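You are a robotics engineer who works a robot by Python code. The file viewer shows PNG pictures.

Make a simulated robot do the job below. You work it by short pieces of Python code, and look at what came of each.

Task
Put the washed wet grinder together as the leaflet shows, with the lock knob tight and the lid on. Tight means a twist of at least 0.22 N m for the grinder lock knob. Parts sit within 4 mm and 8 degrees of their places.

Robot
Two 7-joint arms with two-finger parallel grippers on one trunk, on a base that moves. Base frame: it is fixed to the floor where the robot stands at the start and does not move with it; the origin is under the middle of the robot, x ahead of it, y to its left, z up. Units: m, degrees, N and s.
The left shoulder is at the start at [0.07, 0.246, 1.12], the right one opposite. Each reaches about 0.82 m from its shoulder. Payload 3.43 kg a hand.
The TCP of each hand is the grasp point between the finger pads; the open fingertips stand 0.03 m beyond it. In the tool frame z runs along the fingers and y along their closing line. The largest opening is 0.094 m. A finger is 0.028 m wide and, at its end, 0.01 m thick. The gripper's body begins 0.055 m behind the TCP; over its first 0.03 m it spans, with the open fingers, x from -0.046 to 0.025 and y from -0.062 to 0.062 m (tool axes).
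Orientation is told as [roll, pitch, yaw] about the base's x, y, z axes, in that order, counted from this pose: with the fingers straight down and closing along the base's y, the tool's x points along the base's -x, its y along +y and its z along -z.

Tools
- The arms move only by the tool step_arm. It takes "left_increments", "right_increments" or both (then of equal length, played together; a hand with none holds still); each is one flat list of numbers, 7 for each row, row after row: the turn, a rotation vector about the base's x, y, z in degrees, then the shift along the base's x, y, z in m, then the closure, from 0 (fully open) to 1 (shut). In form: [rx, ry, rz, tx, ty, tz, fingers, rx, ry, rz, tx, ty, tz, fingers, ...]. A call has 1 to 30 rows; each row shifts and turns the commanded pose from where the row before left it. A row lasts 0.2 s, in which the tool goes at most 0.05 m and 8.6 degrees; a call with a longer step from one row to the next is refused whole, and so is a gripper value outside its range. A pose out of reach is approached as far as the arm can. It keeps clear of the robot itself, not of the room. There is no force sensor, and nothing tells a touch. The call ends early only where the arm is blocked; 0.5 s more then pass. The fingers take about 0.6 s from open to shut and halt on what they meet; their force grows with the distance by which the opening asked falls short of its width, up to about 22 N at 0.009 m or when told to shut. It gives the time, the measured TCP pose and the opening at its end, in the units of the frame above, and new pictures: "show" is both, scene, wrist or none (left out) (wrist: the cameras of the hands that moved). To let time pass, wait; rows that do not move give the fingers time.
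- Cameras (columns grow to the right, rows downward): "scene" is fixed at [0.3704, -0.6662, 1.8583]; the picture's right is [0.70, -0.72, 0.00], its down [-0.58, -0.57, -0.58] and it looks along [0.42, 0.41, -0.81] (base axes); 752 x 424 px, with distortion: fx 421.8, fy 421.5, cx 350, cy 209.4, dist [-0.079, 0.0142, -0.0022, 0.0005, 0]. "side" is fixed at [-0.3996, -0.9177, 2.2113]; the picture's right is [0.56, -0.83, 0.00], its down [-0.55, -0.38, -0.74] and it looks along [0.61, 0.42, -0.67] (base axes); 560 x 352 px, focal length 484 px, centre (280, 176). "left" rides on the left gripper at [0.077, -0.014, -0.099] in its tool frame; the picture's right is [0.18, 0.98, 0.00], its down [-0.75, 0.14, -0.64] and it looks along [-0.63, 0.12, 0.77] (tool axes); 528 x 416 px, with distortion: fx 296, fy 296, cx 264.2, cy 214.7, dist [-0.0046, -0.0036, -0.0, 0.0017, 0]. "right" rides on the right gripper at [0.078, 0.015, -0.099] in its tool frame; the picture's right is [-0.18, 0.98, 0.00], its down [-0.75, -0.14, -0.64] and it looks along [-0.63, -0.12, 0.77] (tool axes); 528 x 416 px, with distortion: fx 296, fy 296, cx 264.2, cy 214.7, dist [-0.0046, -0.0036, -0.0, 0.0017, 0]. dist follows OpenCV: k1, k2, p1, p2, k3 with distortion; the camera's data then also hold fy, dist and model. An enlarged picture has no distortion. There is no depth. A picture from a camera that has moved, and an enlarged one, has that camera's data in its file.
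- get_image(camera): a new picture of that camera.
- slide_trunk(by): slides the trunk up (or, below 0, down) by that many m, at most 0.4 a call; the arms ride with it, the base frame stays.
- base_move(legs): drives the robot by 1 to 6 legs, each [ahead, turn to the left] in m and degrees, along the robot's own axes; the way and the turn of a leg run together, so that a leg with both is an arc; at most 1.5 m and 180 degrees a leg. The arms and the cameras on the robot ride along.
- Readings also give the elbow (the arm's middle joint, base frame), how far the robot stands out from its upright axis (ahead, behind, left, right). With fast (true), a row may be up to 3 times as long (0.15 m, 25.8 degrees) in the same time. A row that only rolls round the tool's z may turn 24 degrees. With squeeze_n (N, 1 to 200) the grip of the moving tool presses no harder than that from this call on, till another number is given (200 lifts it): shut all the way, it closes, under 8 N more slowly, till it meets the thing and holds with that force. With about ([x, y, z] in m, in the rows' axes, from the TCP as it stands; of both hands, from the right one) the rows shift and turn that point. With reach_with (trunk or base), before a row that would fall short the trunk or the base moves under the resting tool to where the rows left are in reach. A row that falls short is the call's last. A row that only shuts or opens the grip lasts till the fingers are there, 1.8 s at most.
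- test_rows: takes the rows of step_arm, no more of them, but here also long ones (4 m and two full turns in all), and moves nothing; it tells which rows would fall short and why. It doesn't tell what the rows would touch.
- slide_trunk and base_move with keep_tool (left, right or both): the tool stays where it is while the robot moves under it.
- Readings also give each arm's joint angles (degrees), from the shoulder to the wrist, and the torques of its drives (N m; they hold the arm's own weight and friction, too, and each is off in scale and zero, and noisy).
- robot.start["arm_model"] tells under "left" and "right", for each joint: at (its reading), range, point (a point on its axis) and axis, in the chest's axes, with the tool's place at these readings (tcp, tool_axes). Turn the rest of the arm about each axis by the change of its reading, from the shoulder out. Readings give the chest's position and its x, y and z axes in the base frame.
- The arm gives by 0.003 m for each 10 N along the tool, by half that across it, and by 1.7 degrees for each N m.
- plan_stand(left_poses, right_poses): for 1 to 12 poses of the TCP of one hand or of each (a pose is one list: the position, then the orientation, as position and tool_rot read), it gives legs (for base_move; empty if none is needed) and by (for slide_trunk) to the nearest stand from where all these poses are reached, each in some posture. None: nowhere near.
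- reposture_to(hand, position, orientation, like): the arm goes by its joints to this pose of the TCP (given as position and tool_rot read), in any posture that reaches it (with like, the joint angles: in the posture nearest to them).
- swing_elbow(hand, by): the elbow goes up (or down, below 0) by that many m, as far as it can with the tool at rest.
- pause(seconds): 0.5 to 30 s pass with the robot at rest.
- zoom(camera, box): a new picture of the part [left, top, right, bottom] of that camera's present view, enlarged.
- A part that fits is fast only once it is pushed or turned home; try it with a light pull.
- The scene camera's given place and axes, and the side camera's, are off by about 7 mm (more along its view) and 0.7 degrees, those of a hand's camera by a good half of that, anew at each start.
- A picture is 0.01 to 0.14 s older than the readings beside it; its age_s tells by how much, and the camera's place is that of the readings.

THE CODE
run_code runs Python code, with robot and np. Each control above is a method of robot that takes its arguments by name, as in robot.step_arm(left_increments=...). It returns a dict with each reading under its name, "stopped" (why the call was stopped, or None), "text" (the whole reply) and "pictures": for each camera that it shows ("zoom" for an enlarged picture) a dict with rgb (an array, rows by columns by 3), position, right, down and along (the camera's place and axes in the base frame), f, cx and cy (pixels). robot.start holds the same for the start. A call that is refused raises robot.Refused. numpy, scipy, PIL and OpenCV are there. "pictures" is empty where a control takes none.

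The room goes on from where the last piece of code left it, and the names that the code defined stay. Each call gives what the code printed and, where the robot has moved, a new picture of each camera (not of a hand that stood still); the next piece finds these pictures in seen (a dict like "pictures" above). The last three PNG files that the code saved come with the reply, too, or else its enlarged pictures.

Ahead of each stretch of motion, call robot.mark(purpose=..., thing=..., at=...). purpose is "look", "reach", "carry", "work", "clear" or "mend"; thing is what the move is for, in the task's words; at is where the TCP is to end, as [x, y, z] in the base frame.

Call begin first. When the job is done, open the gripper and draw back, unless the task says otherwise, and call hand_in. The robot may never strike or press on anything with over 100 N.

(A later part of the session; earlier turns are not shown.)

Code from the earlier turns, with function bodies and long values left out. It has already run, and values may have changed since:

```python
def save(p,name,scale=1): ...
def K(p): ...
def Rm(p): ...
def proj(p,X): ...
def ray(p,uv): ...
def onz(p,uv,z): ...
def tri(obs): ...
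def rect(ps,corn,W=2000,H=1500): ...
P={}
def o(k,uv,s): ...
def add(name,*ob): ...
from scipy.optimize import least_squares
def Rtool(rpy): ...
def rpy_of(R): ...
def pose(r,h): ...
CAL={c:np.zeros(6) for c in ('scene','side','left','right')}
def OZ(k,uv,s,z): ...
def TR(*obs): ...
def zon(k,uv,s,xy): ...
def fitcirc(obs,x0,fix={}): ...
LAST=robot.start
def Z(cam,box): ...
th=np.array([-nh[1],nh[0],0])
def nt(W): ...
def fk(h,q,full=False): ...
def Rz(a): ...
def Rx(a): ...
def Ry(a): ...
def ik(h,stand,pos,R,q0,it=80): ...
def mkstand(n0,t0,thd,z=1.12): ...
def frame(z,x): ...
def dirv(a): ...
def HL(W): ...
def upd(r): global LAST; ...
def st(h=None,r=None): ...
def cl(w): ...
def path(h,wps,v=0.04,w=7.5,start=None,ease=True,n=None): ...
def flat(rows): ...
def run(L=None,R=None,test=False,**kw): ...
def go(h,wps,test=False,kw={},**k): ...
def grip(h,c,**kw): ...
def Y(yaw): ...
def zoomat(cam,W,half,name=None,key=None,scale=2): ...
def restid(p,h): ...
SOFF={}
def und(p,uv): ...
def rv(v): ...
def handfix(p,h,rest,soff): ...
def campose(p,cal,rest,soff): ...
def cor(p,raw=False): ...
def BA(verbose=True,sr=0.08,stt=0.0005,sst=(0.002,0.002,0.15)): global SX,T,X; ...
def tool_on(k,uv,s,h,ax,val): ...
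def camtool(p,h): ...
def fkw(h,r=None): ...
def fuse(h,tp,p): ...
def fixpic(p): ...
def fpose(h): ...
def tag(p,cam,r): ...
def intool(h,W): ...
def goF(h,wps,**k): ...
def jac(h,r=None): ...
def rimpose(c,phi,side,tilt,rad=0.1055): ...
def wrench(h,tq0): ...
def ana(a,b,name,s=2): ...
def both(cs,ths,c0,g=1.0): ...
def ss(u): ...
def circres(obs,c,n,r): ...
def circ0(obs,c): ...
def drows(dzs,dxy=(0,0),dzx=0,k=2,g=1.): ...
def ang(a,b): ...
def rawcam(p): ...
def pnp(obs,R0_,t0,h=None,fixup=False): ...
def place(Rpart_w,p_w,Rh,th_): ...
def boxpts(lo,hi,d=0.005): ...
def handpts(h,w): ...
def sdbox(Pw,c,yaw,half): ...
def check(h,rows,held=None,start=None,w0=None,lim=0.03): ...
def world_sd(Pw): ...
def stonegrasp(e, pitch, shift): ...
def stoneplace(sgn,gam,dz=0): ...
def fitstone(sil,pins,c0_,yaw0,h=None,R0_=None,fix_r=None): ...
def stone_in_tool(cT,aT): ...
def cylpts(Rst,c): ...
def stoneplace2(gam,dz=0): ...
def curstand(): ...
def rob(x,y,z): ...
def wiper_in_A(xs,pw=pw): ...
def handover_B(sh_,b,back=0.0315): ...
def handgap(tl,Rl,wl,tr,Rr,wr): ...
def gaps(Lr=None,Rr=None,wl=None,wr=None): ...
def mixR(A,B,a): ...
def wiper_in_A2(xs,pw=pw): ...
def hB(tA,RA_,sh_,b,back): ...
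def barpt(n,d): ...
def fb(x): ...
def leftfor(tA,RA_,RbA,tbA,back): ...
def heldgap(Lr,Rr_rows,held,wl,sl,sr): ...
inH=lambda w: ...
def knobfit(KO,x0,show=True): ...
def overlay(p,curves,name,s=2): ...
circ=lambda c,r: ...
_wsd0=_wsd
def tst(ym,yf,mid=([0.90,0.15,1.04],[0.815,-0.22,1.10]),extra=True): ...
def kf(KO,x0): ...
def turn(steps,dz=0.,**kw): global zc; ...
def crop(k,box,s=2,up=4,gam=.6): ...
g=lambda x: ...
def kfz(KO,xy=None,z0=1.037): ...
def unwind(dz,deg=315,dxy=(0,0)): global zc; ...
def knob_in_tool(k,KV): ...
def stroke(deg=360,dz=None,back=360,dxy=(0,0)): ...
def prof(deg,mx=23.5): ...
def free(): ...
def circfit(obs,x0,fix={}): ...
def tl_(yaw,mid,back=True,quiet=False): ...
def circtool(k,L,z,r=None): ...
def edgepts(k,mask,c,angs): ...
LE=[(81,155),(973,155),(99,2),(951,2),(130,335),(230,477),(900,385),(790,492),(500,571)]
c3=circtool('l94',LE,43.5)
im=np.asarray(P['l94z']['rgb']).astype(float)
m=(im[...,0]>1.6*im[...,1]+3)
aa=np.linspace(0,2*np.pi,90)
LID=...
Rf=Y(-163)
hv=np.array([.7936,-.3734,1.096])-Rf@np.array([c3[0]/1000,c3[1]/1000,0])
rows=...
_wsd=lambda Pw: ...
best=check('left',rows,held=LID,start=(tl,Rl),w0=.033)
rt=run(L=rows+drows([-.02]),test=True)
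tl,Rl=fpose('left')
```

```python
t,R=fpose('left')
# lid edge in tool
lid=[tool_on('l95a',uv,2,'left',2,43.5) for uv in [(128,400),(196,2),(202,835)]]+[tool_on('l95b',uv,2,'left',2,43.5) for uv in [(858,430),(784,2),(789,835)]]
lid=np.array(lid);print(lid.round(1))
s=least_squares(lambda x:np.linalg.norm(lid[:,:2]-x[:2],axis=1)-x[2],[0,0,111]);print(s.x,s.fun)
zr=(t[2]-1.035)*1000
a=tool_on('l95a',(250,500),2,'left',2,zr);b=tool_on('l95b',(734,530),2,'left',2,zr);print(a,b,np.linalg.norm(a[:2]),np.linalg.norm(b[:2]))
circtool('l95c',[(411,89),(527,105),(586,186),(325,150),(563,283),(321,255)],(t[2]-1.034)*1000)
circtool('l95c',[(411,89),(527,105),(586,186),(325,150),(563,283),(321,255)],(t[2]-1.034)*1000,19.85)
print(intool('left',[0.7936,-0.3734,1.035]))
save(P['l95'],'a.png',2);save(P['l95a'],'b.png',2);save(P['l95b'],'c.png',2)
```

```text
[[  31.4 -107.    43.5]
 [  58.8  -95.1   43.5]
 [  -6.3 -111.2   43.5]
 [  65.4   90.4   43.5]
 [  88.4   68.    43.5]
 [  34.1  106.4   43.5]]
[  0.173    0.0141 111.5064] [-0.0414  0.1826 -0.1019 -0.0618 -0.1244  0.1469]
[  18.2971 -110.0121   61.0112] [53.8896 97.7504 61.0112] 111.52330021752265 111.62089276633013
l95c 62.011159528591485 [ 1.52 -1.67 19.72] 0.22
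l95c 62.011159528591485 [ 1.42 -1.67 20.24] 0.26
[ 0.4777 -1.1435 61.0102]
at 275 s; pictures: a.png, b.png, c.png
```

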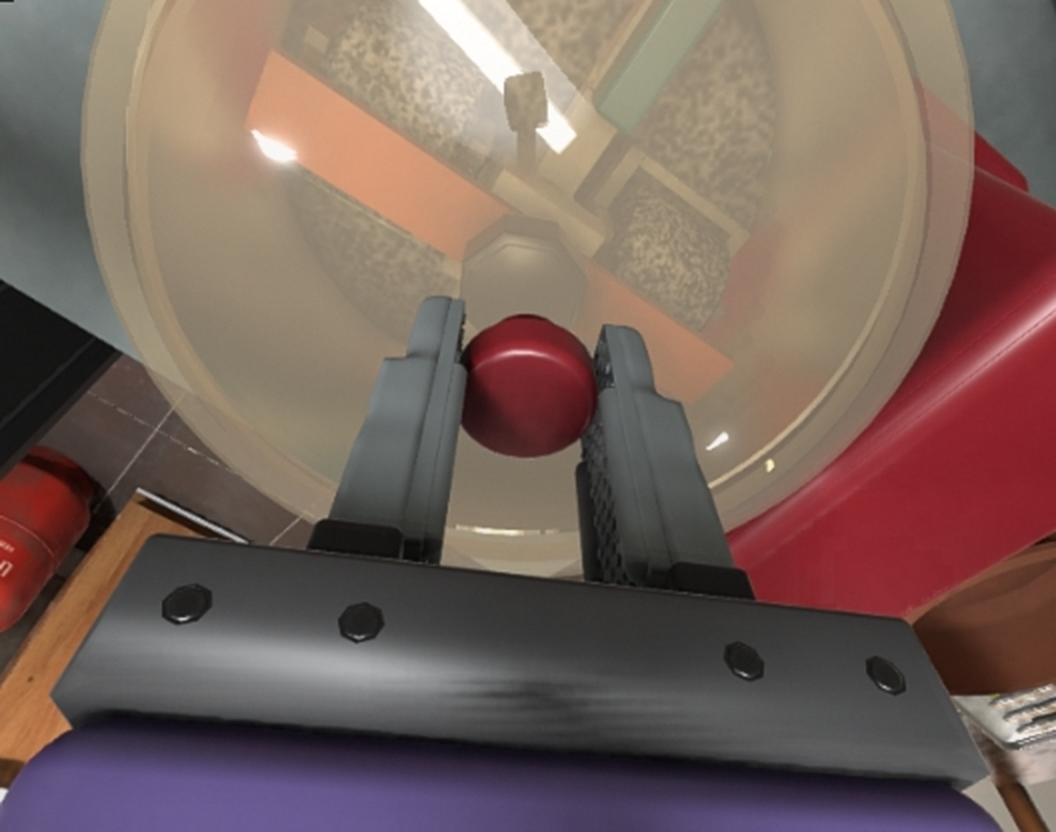

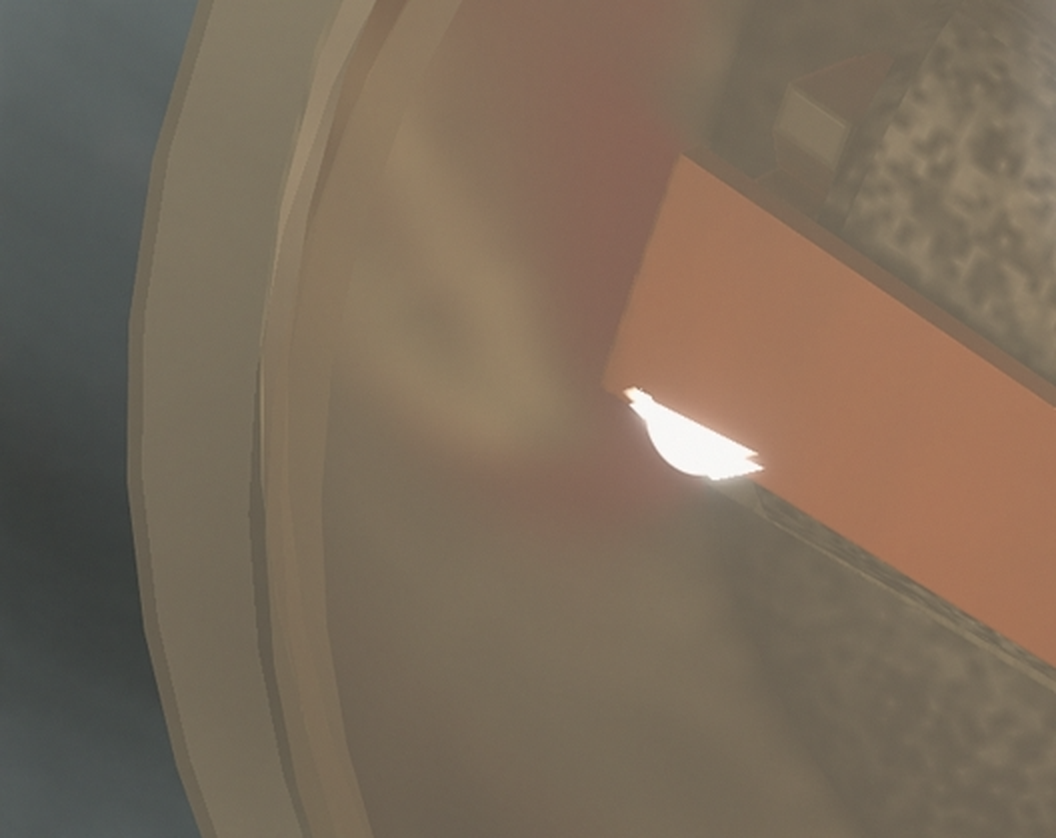

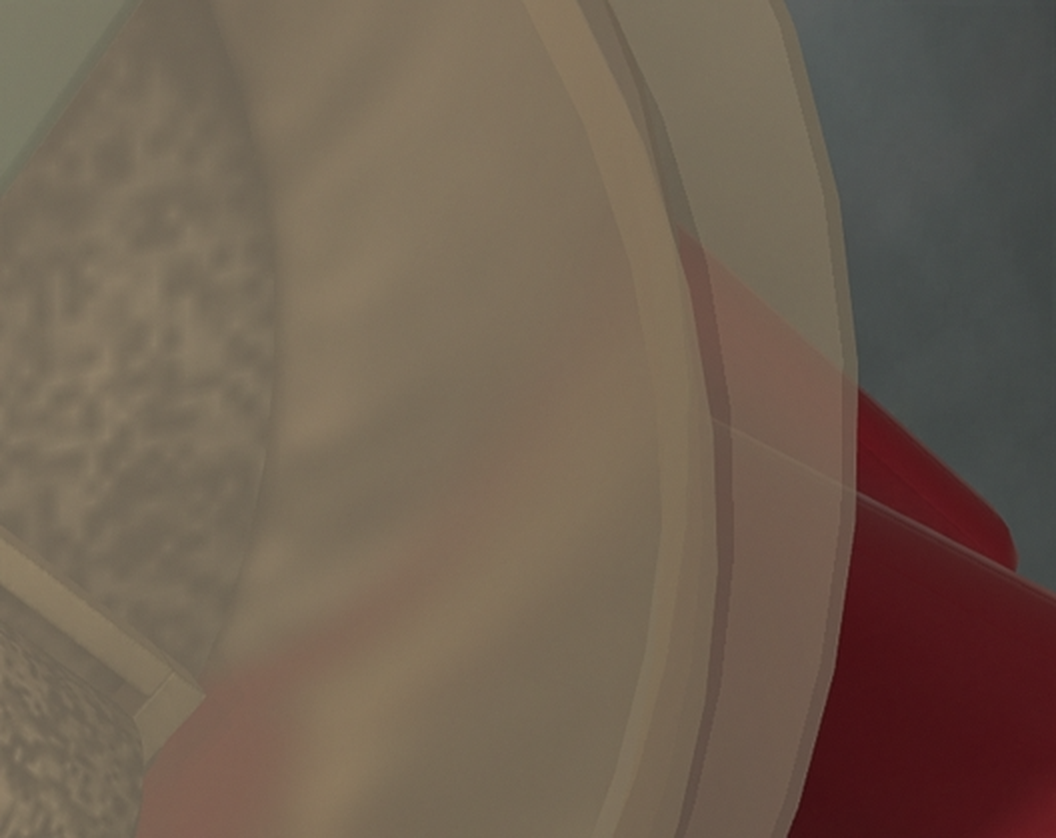

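```python
def fit2(A,B,z,r=None):
    V=np.array([tool_on('l95a',uv,2,'left',2,z) for uv in A]+[tool_on('l95b',uv,2,'left',2,z) for uv in B])
    s=least_squares(lambda x:np.linalg.norm(V[:,:2]-x[:2],axis=1)-(r or x[2]),[0,0,108]);print(z,r,s.x.round(2),s.fun.round(2))
A=[(262,380),(343,2),(305,835),(265,600),(285,200)];B=[(716,540),(690,285),(578,2),(675,835),(640,125)]
for z in (59,61,63): fit2(A,B,z)
fit2(A,B,61,107.7)
A2=[(250,510),(290,835),(262,690)];B2=[(733,550),(712,270),(690,835),(655,100)]
for z in (43.5,47,50.7): fit2(A2,B2,z)
A3=[(323,500),(372,835),(330,650),(462,2)];B3=[(660,530),(650,320),(525,2),(593,835)]
for z in (47,50.7): fit2(A3,B3,z)
from PIL import Image
import cv2
for k,n in (('l95a','a.png'),('l95b','b.png')):
    im=P[k]['rgb'].astype(float);im=(im-im.mean())*2.5+128
    Image.fromarray(np.clip(im,0,255).astype('uint8')).resize((1056,int(im.shape[0]*1056/im.shape[1])),Image.LANCZOS).save(n)
save(P['r95'],'c.png',2)
```

```text
59 None [ -6.71   0.36 112.22] [-0.44  1.45 -0.14 -0.92  0.42  0.03 -0.19 -0.71  0.88 -0.38]
61 None [ -7.83   0.54 113.63] [-0.45  1.47 -0.14 -0.93  0.43  0.03 -0.2  -0.72  0.89 -0.38]
63 None [ -8.96   0.73 115.05] [-0.45  1.48 -0.14 -0.94  0.43  0.03 -0.2  -0.73  0.91 -0.39]
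61 107.7 [  2.59  -1.6  108.  ] [ 0.46 -0.06  4.83  1.77  0.09  2.67  0.44 -2.03  6.28 -0.88]
43.5 None [ -0.04  -0.04 103.01] [-0.3   0.4  -0.15 -0.28  0.25 -0.04  0.12]
47 None [ -2.06   0.32 105.54] [-0.3   0.41 -0.15 -0.28  0.25 -0.05  0.12]
50.7 None [ -4.19   0.7  108.2 ] [-0.31  0.43 -0.16 -0.29  0.26 -0.05  0.12]
47 None [ 4.5  -1.12 97.01] [-0.14  0.41  0.16 -0.58  0.36  0.74 -0.04 -0.91]
50.7 None [ 2.54 -0.78 99.46] [-0.14  0.42  0.16 -0.6   0.36  0.76 -0.04 -0.93]
at 275 s; pictures: a.png, b.png, c.png
```

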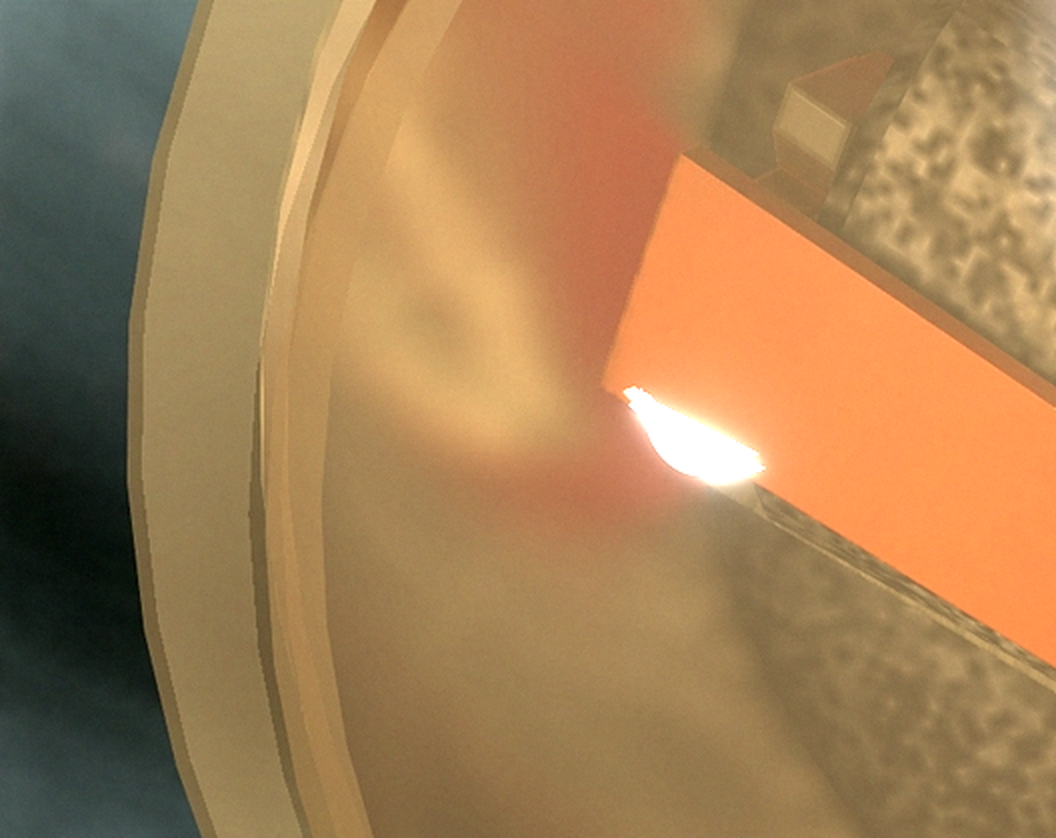

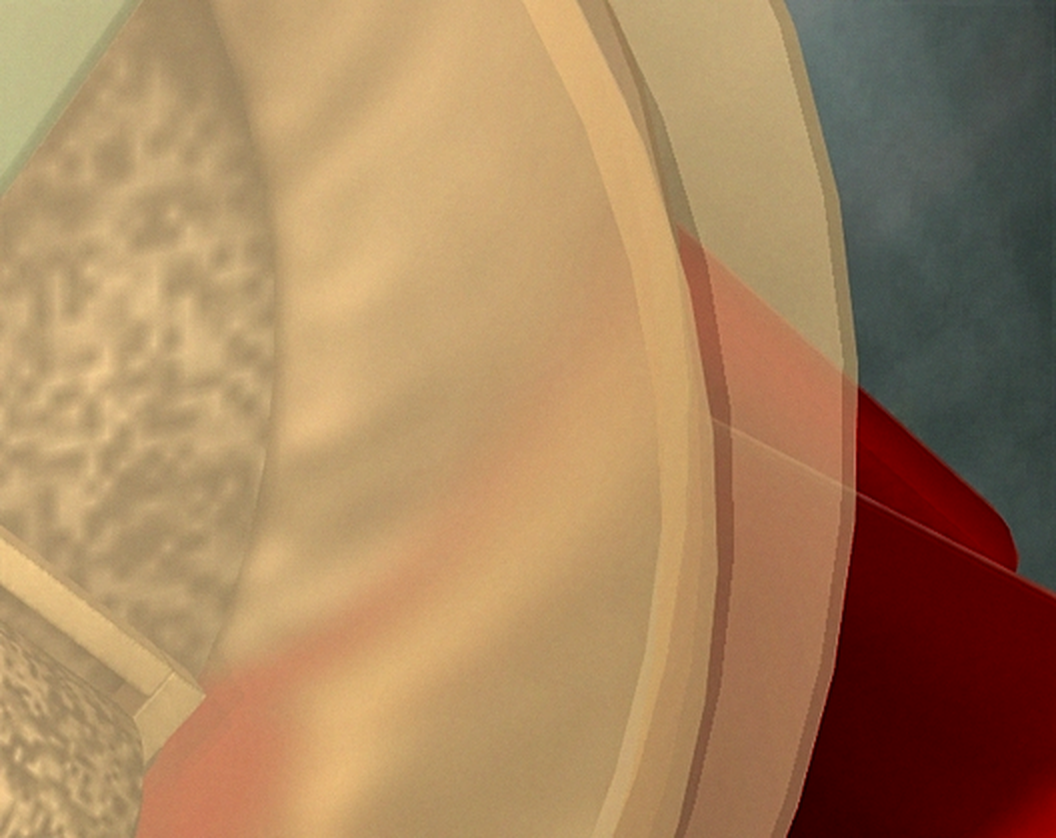

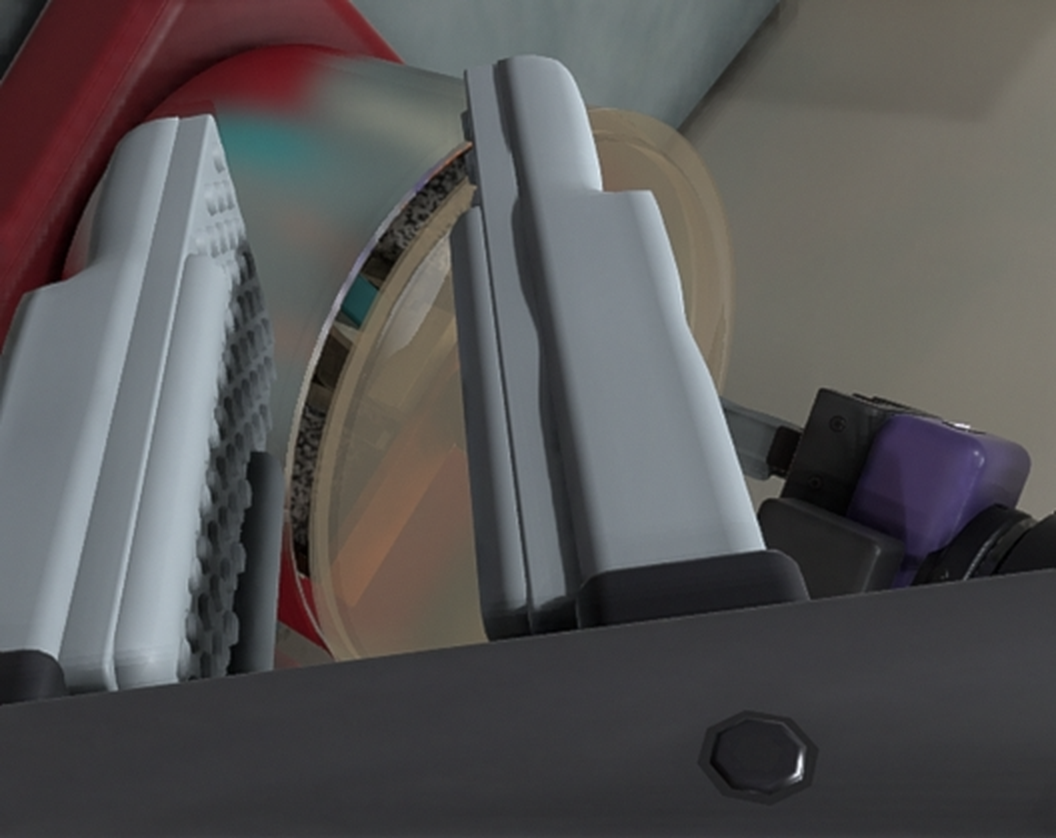

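```python
def ov(k,circles,name):
    p=P[k];im=p['rgb'].astype(float);im=np.clip((im-im.mean())*2+128,0,255).astype('uint8')
    im=cv2.resize(im,None,fx=2,fy=2,interpolation=cv2.INTER_CUBIC)
    q=cor(p,raw=True);t,R=p['poses']['left']
    if p['stand'] in SOFF and p['cam'] in('left','right'):
        Rr,O=campose(p,CAL,{},{});q['right'],q['down'],q['along']=Rr;q['position']=O
    for (cx,cy,z,r,col) in circles:
        a=np.radians(np.arange(0,360,1.5));W=t+np.c_[cx+r*np.cos(a),cy+r*np.sin(a),z+0*a]@R.T/1000
        uv=proj(q,W)*2+0.5
        for u,v in uv:
            if 0<=u<im.shape[1] and 0<=v<im.shape[0]: cv2.circle(im,(int(u),int(v)),2,col,-1)
    Image.fromarray(im).save(name)
C=[(0.48,-1.14,61,107.7,(255,0,0)),(0.48,-1.14,61,105.5,(255,0,255)),(0.1,0,43.5,103,(0,0,255)),(0.1,0,50.7,103,(0,160,0))]
ov('l95a',C,'a.png');ov('l95b',C,'b.png')
```

```text
at 275 s; pictures: a.png, b.png
```

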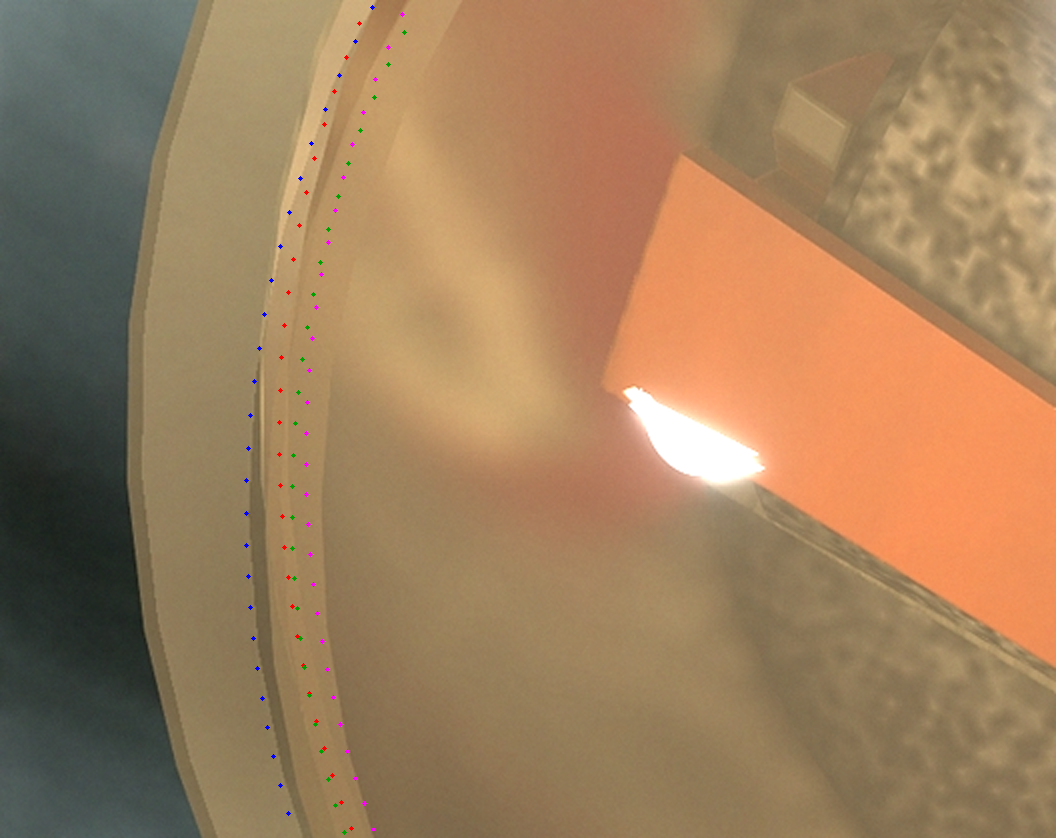

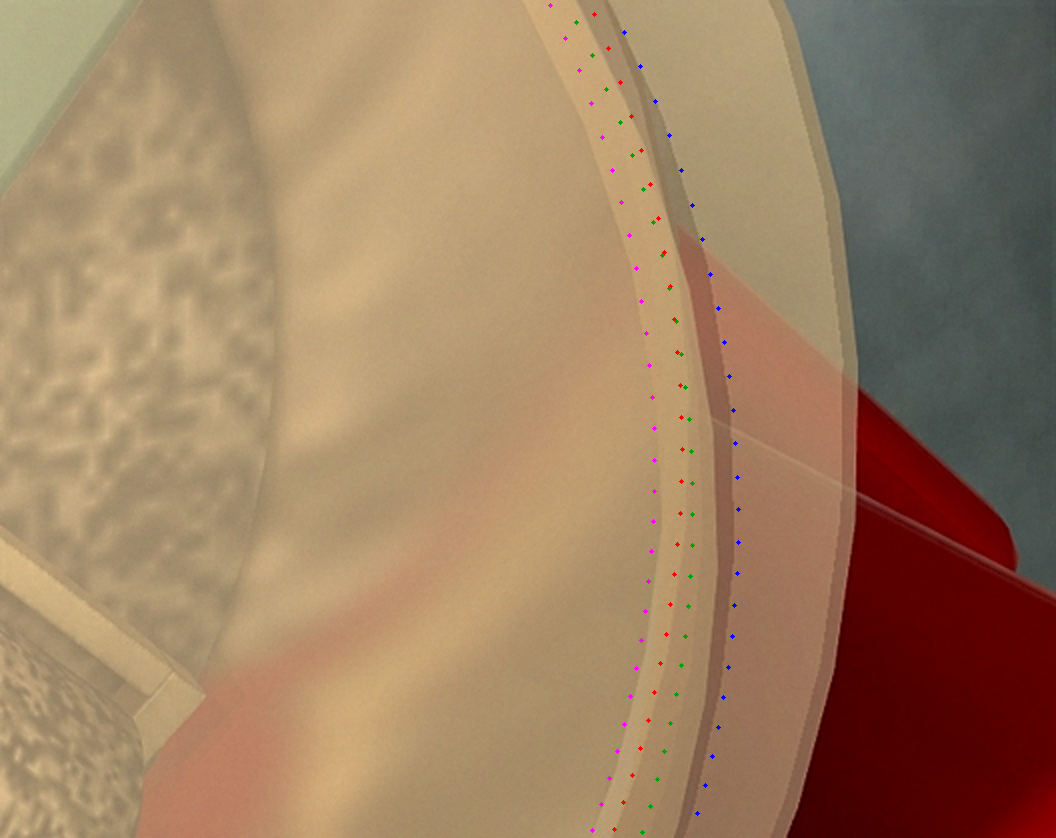

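```python
robot.mark(purpose='carry',thing='lid',at=[0.7942,-0.3726,1.082])
tq0=np.array(LAST['left_joint torques'])
r=run(L=drows([-0.002,-0.003,-0.004,-0.003,-0.002],(0.0007,0.002)),show='both')
print(r['stopped']);st('left');print(fpose('left')[0],wrench('left',tq0))
t,R=fpose('left')
bx=[[0,0,132,104],]
P['l96']=tag(robot.get_image(camera='left')['pictures']['left'],'left',LAST)
pa=zoomat('left',t+R@np.array([.025,-.103,.045]),66,'a.png','l96a',2)
pb=zoomat('left',t+R@np.array([.055,.090,.045]),66,'b.png','l96b',2)
pc=zoomat('right',[0.69,-0.39,1.035],70,'c.png','r96',2)
```

```text
None
left [ 0.7934 -0.373   1.0823] [0.1, 0.0, -163.0] w 0.0328 q [79.9, 26.4, 113.3, 68.9, -58.2, -130.6, -25.6] tq [19.19, -0.89, 7.8, 2.31, 0.08, 0.06, 0.14] el [0.7629, -0.0446, 1.2007]
[ 0.7933 -0.3726  1.082 ] (array([ 0.069 ,  0.391 , -0.5001]), np.float64(-0.5977145715051726))
at 277 s; pictures: scene, left, side, a.png, b.png, c.png
```

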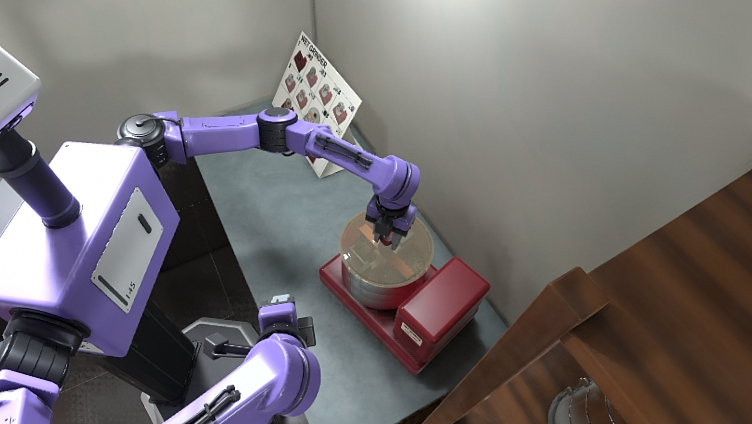

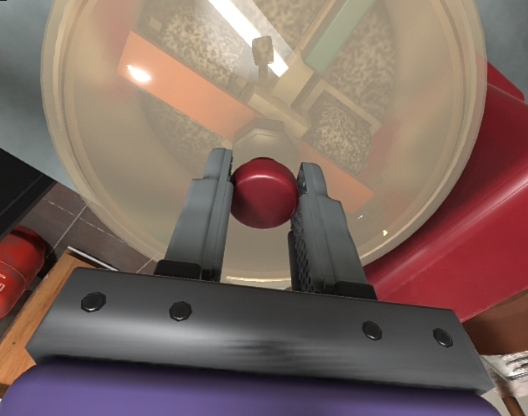

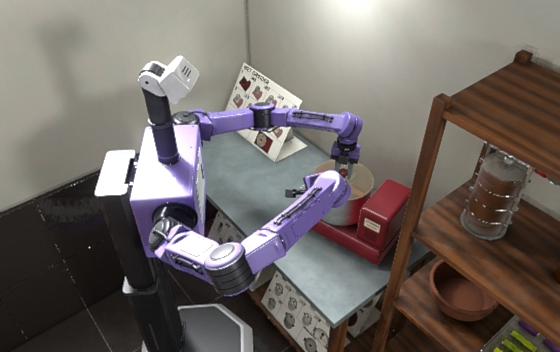

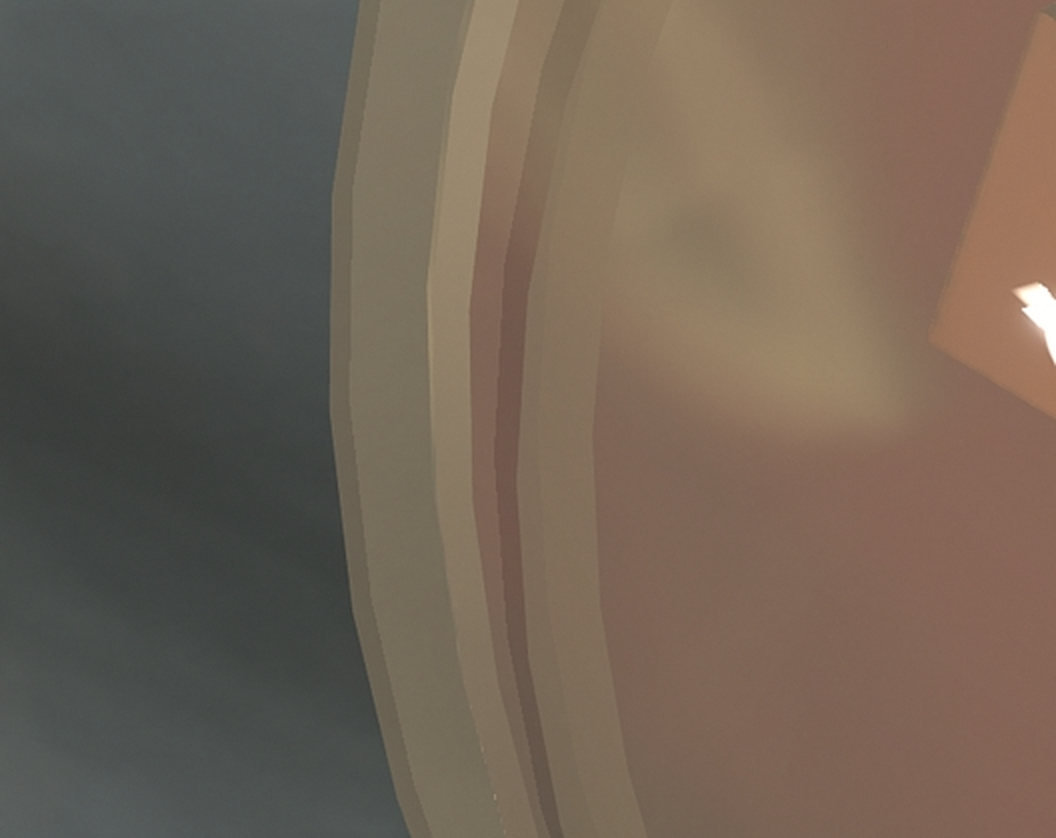

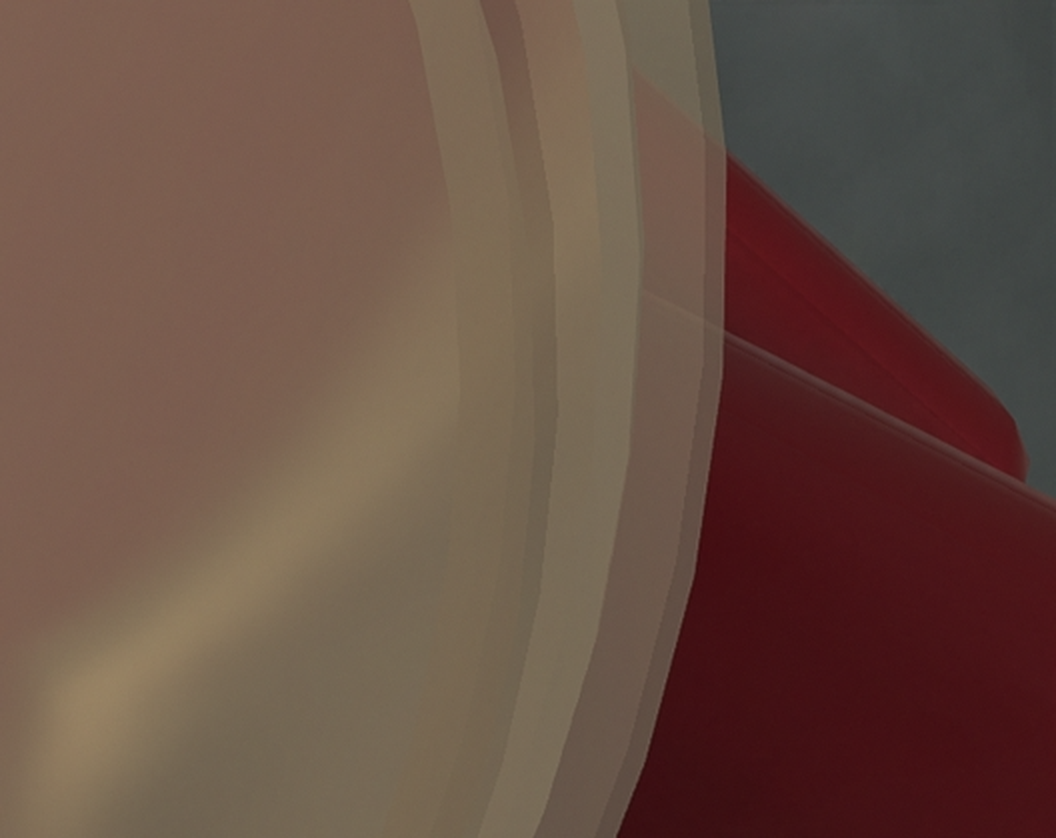

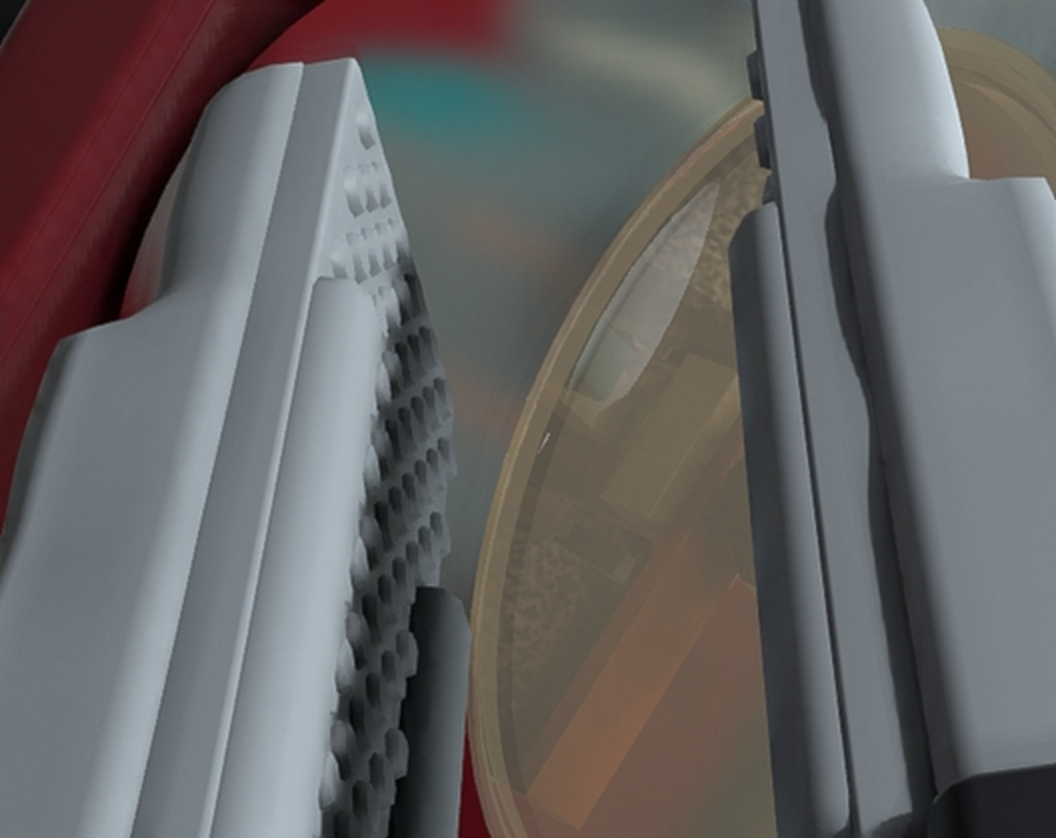

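```python
robot.mark(purpose='work',thing='lid',at=[0.7938,-0.3726,1.077])
tq0=np.array(LAST['left_joint torques'])
r=run(L=drows([-0.002,-0.0015,-0.0015]),show='wrist')
print(r['stopped']);st('left');print(fpose('left')[0],wrench('left',tq0))
t,R=fpose('left')
P['l97']=tag(robot.get_image(camera='left')['pictures']['left'],'left',LAST)
pa=zoomat('left',t+R@np.array([.025,-.103,.045]),66,'a.png','l97a',2)
pb=zoomat('left',t+R@np.array([.055,.090,.045]),66,'b.png','l97b',2)
pc=zoomat('right',[0.69,-0.39,1.035],70,'c.png','r97',2)
```

```text
None
left [ 0.7927 -0.3722  1.0806] [0.1, 0.0, -163.0] w 0.0328 q [79.7, 26.5, 113.2, 68.8, -58.5, -130.3, -26.0] tq [16.88, -1.56, 6.44, 1.73, 0.22, -0.01, 0.1] el [0.7623, -0.0448, 1.196]
[ 0.793  -0.3723  1.0807] (array([ 0.11  , -2.1898, -4.8897]), np.float64(-4.306643834762159))
at 278 s; pictures: scene, side, a.png, b.png, c.png
```

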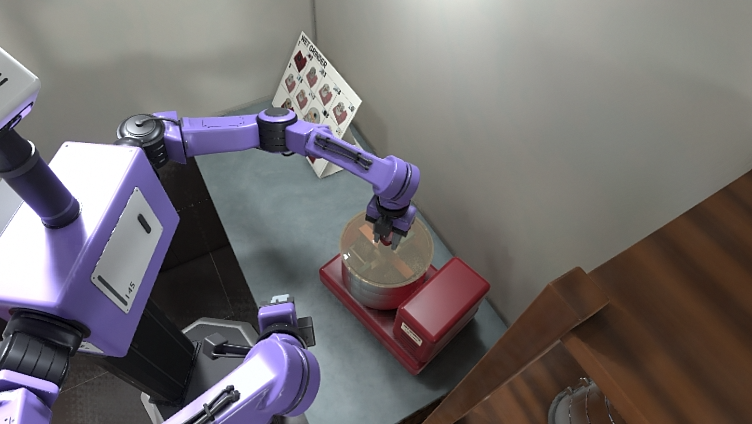

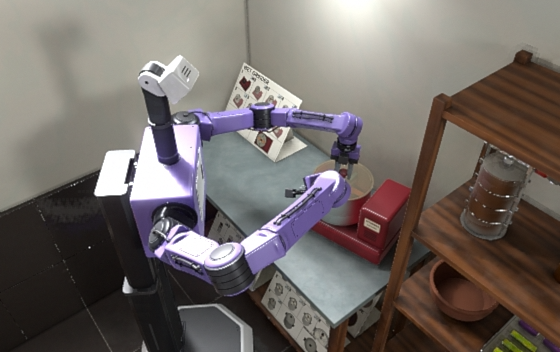

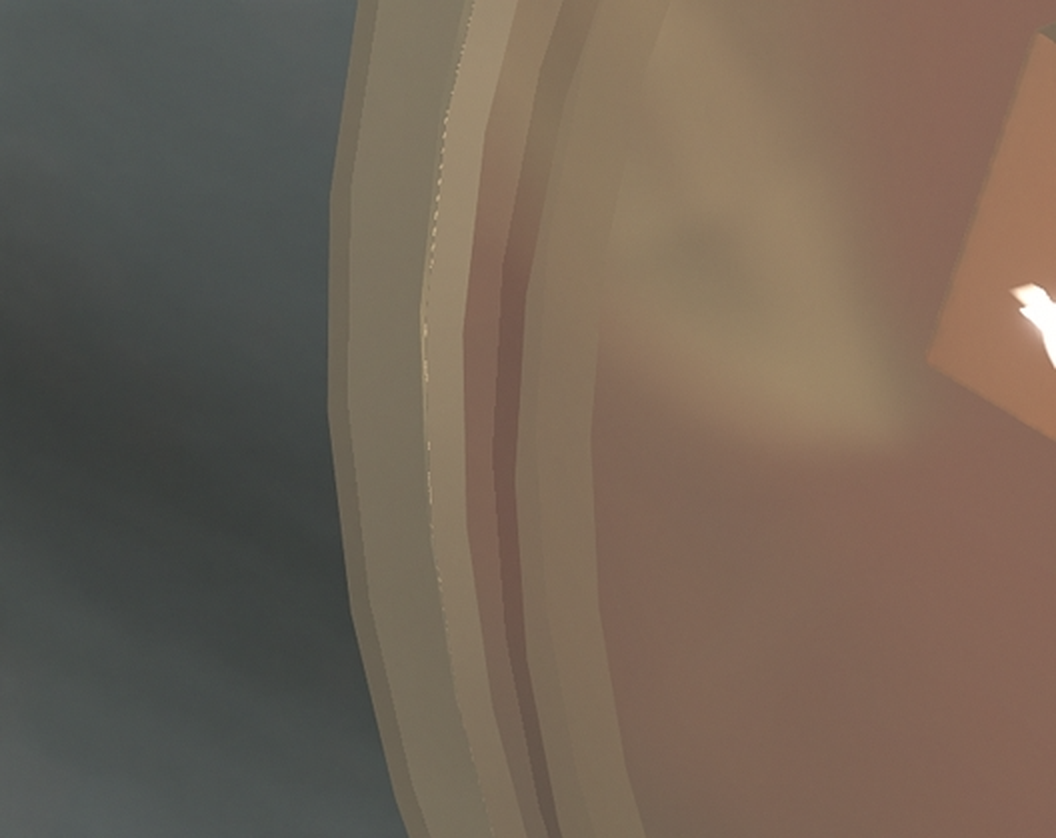

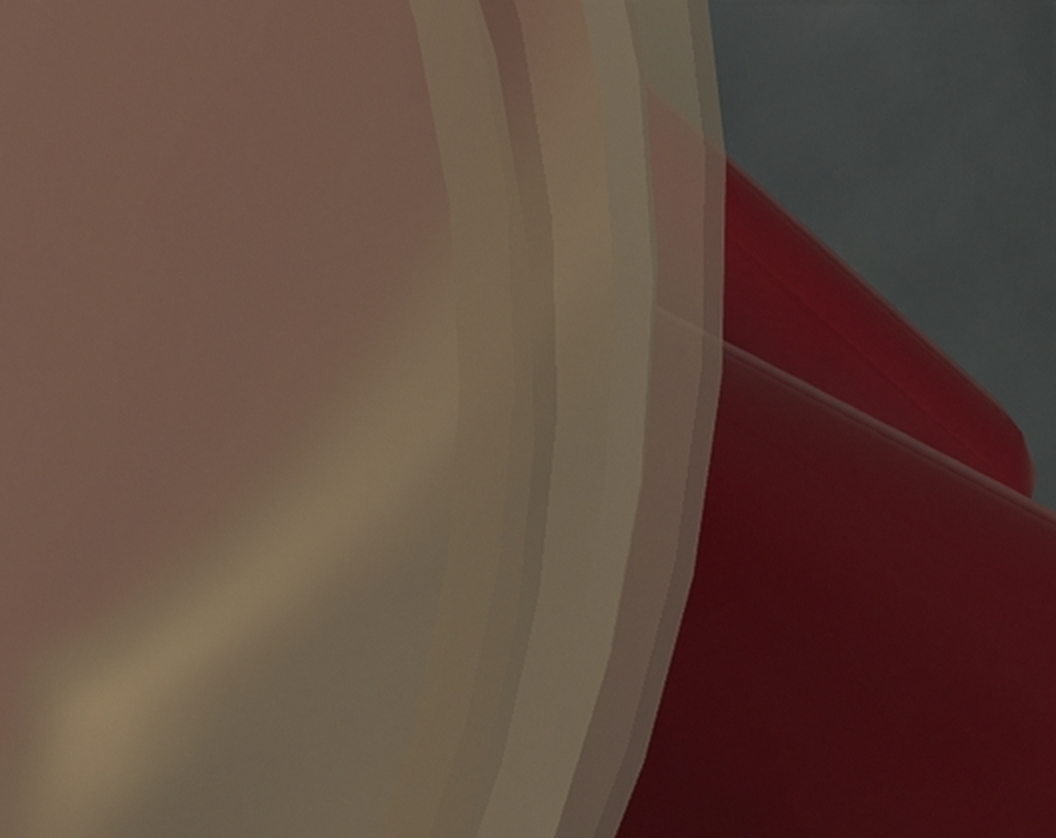

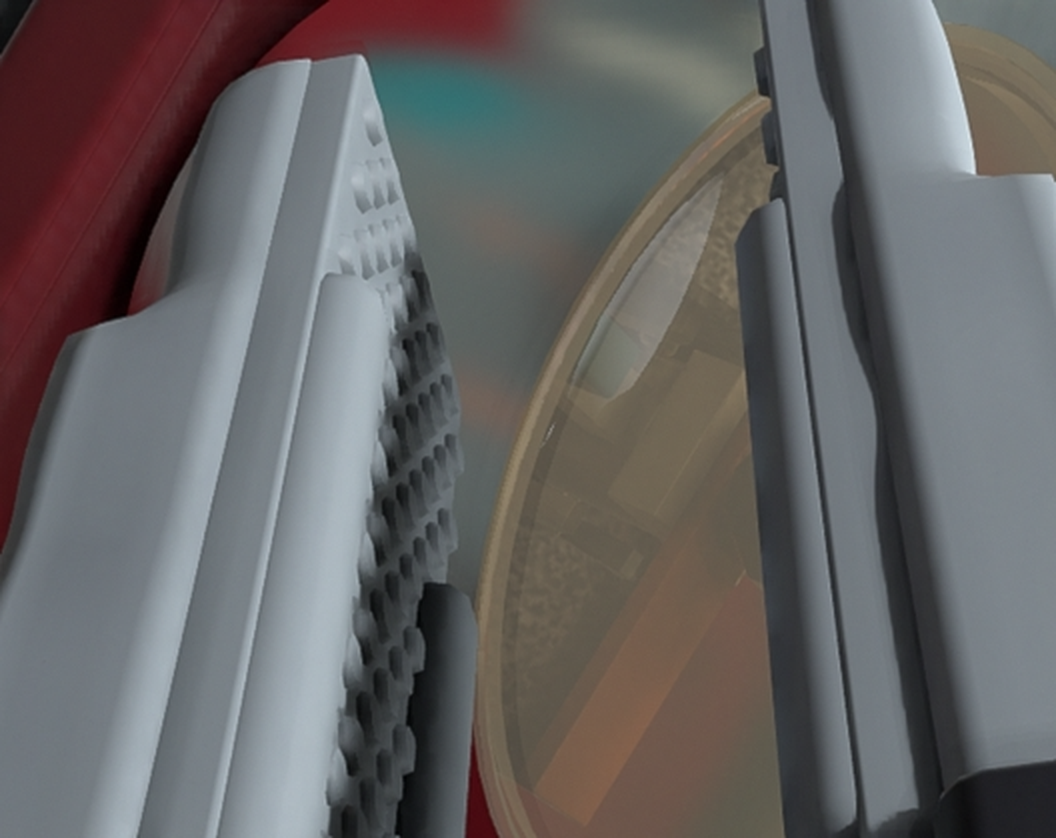

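```python
r=run(L=drows([-0.0025,-0.0025]),show='wrist')
print(r['stopped']);st('left');print(fpose('left')[0],wrench('left',tq0))
t,R=fpose('left')
P['l98']=tag(robot.get_image(camera='left')['pictures']['left'],'left',LAST)
pa=zoomat('left',t+R@np.array([.025,-.103,.045]),66,'a.png','l98a',2)
pb=zoomat('left',t+R@np.array([.055,.090,.045]),66,'b.png','l98b',2)
pc=zoomat('scene',[0.7936,-0.3734,1.02],70,'c.png','s98',2)
```

```text
None
left [ 0.7926 -0.3722  1.0805] [0.2, 0.2, -163.0] w 0.0328 q [79.8, 26.3, 113.1, 68.5, -58.9, -129.9, -26.3] tq [10.25, -2.72, 2.28, 1.43, 0.63, 0.45, 0.06] el [0.7657, -0.0487, 1.2014]
[ 0.7928 -0.3715  1.0802] (array([ -2.5119,  -2.4216, -17.025 ]), np.float64(-16.53407497489817))
at 279 s; pictures: scene, side, a.png, b.png, c.png
```

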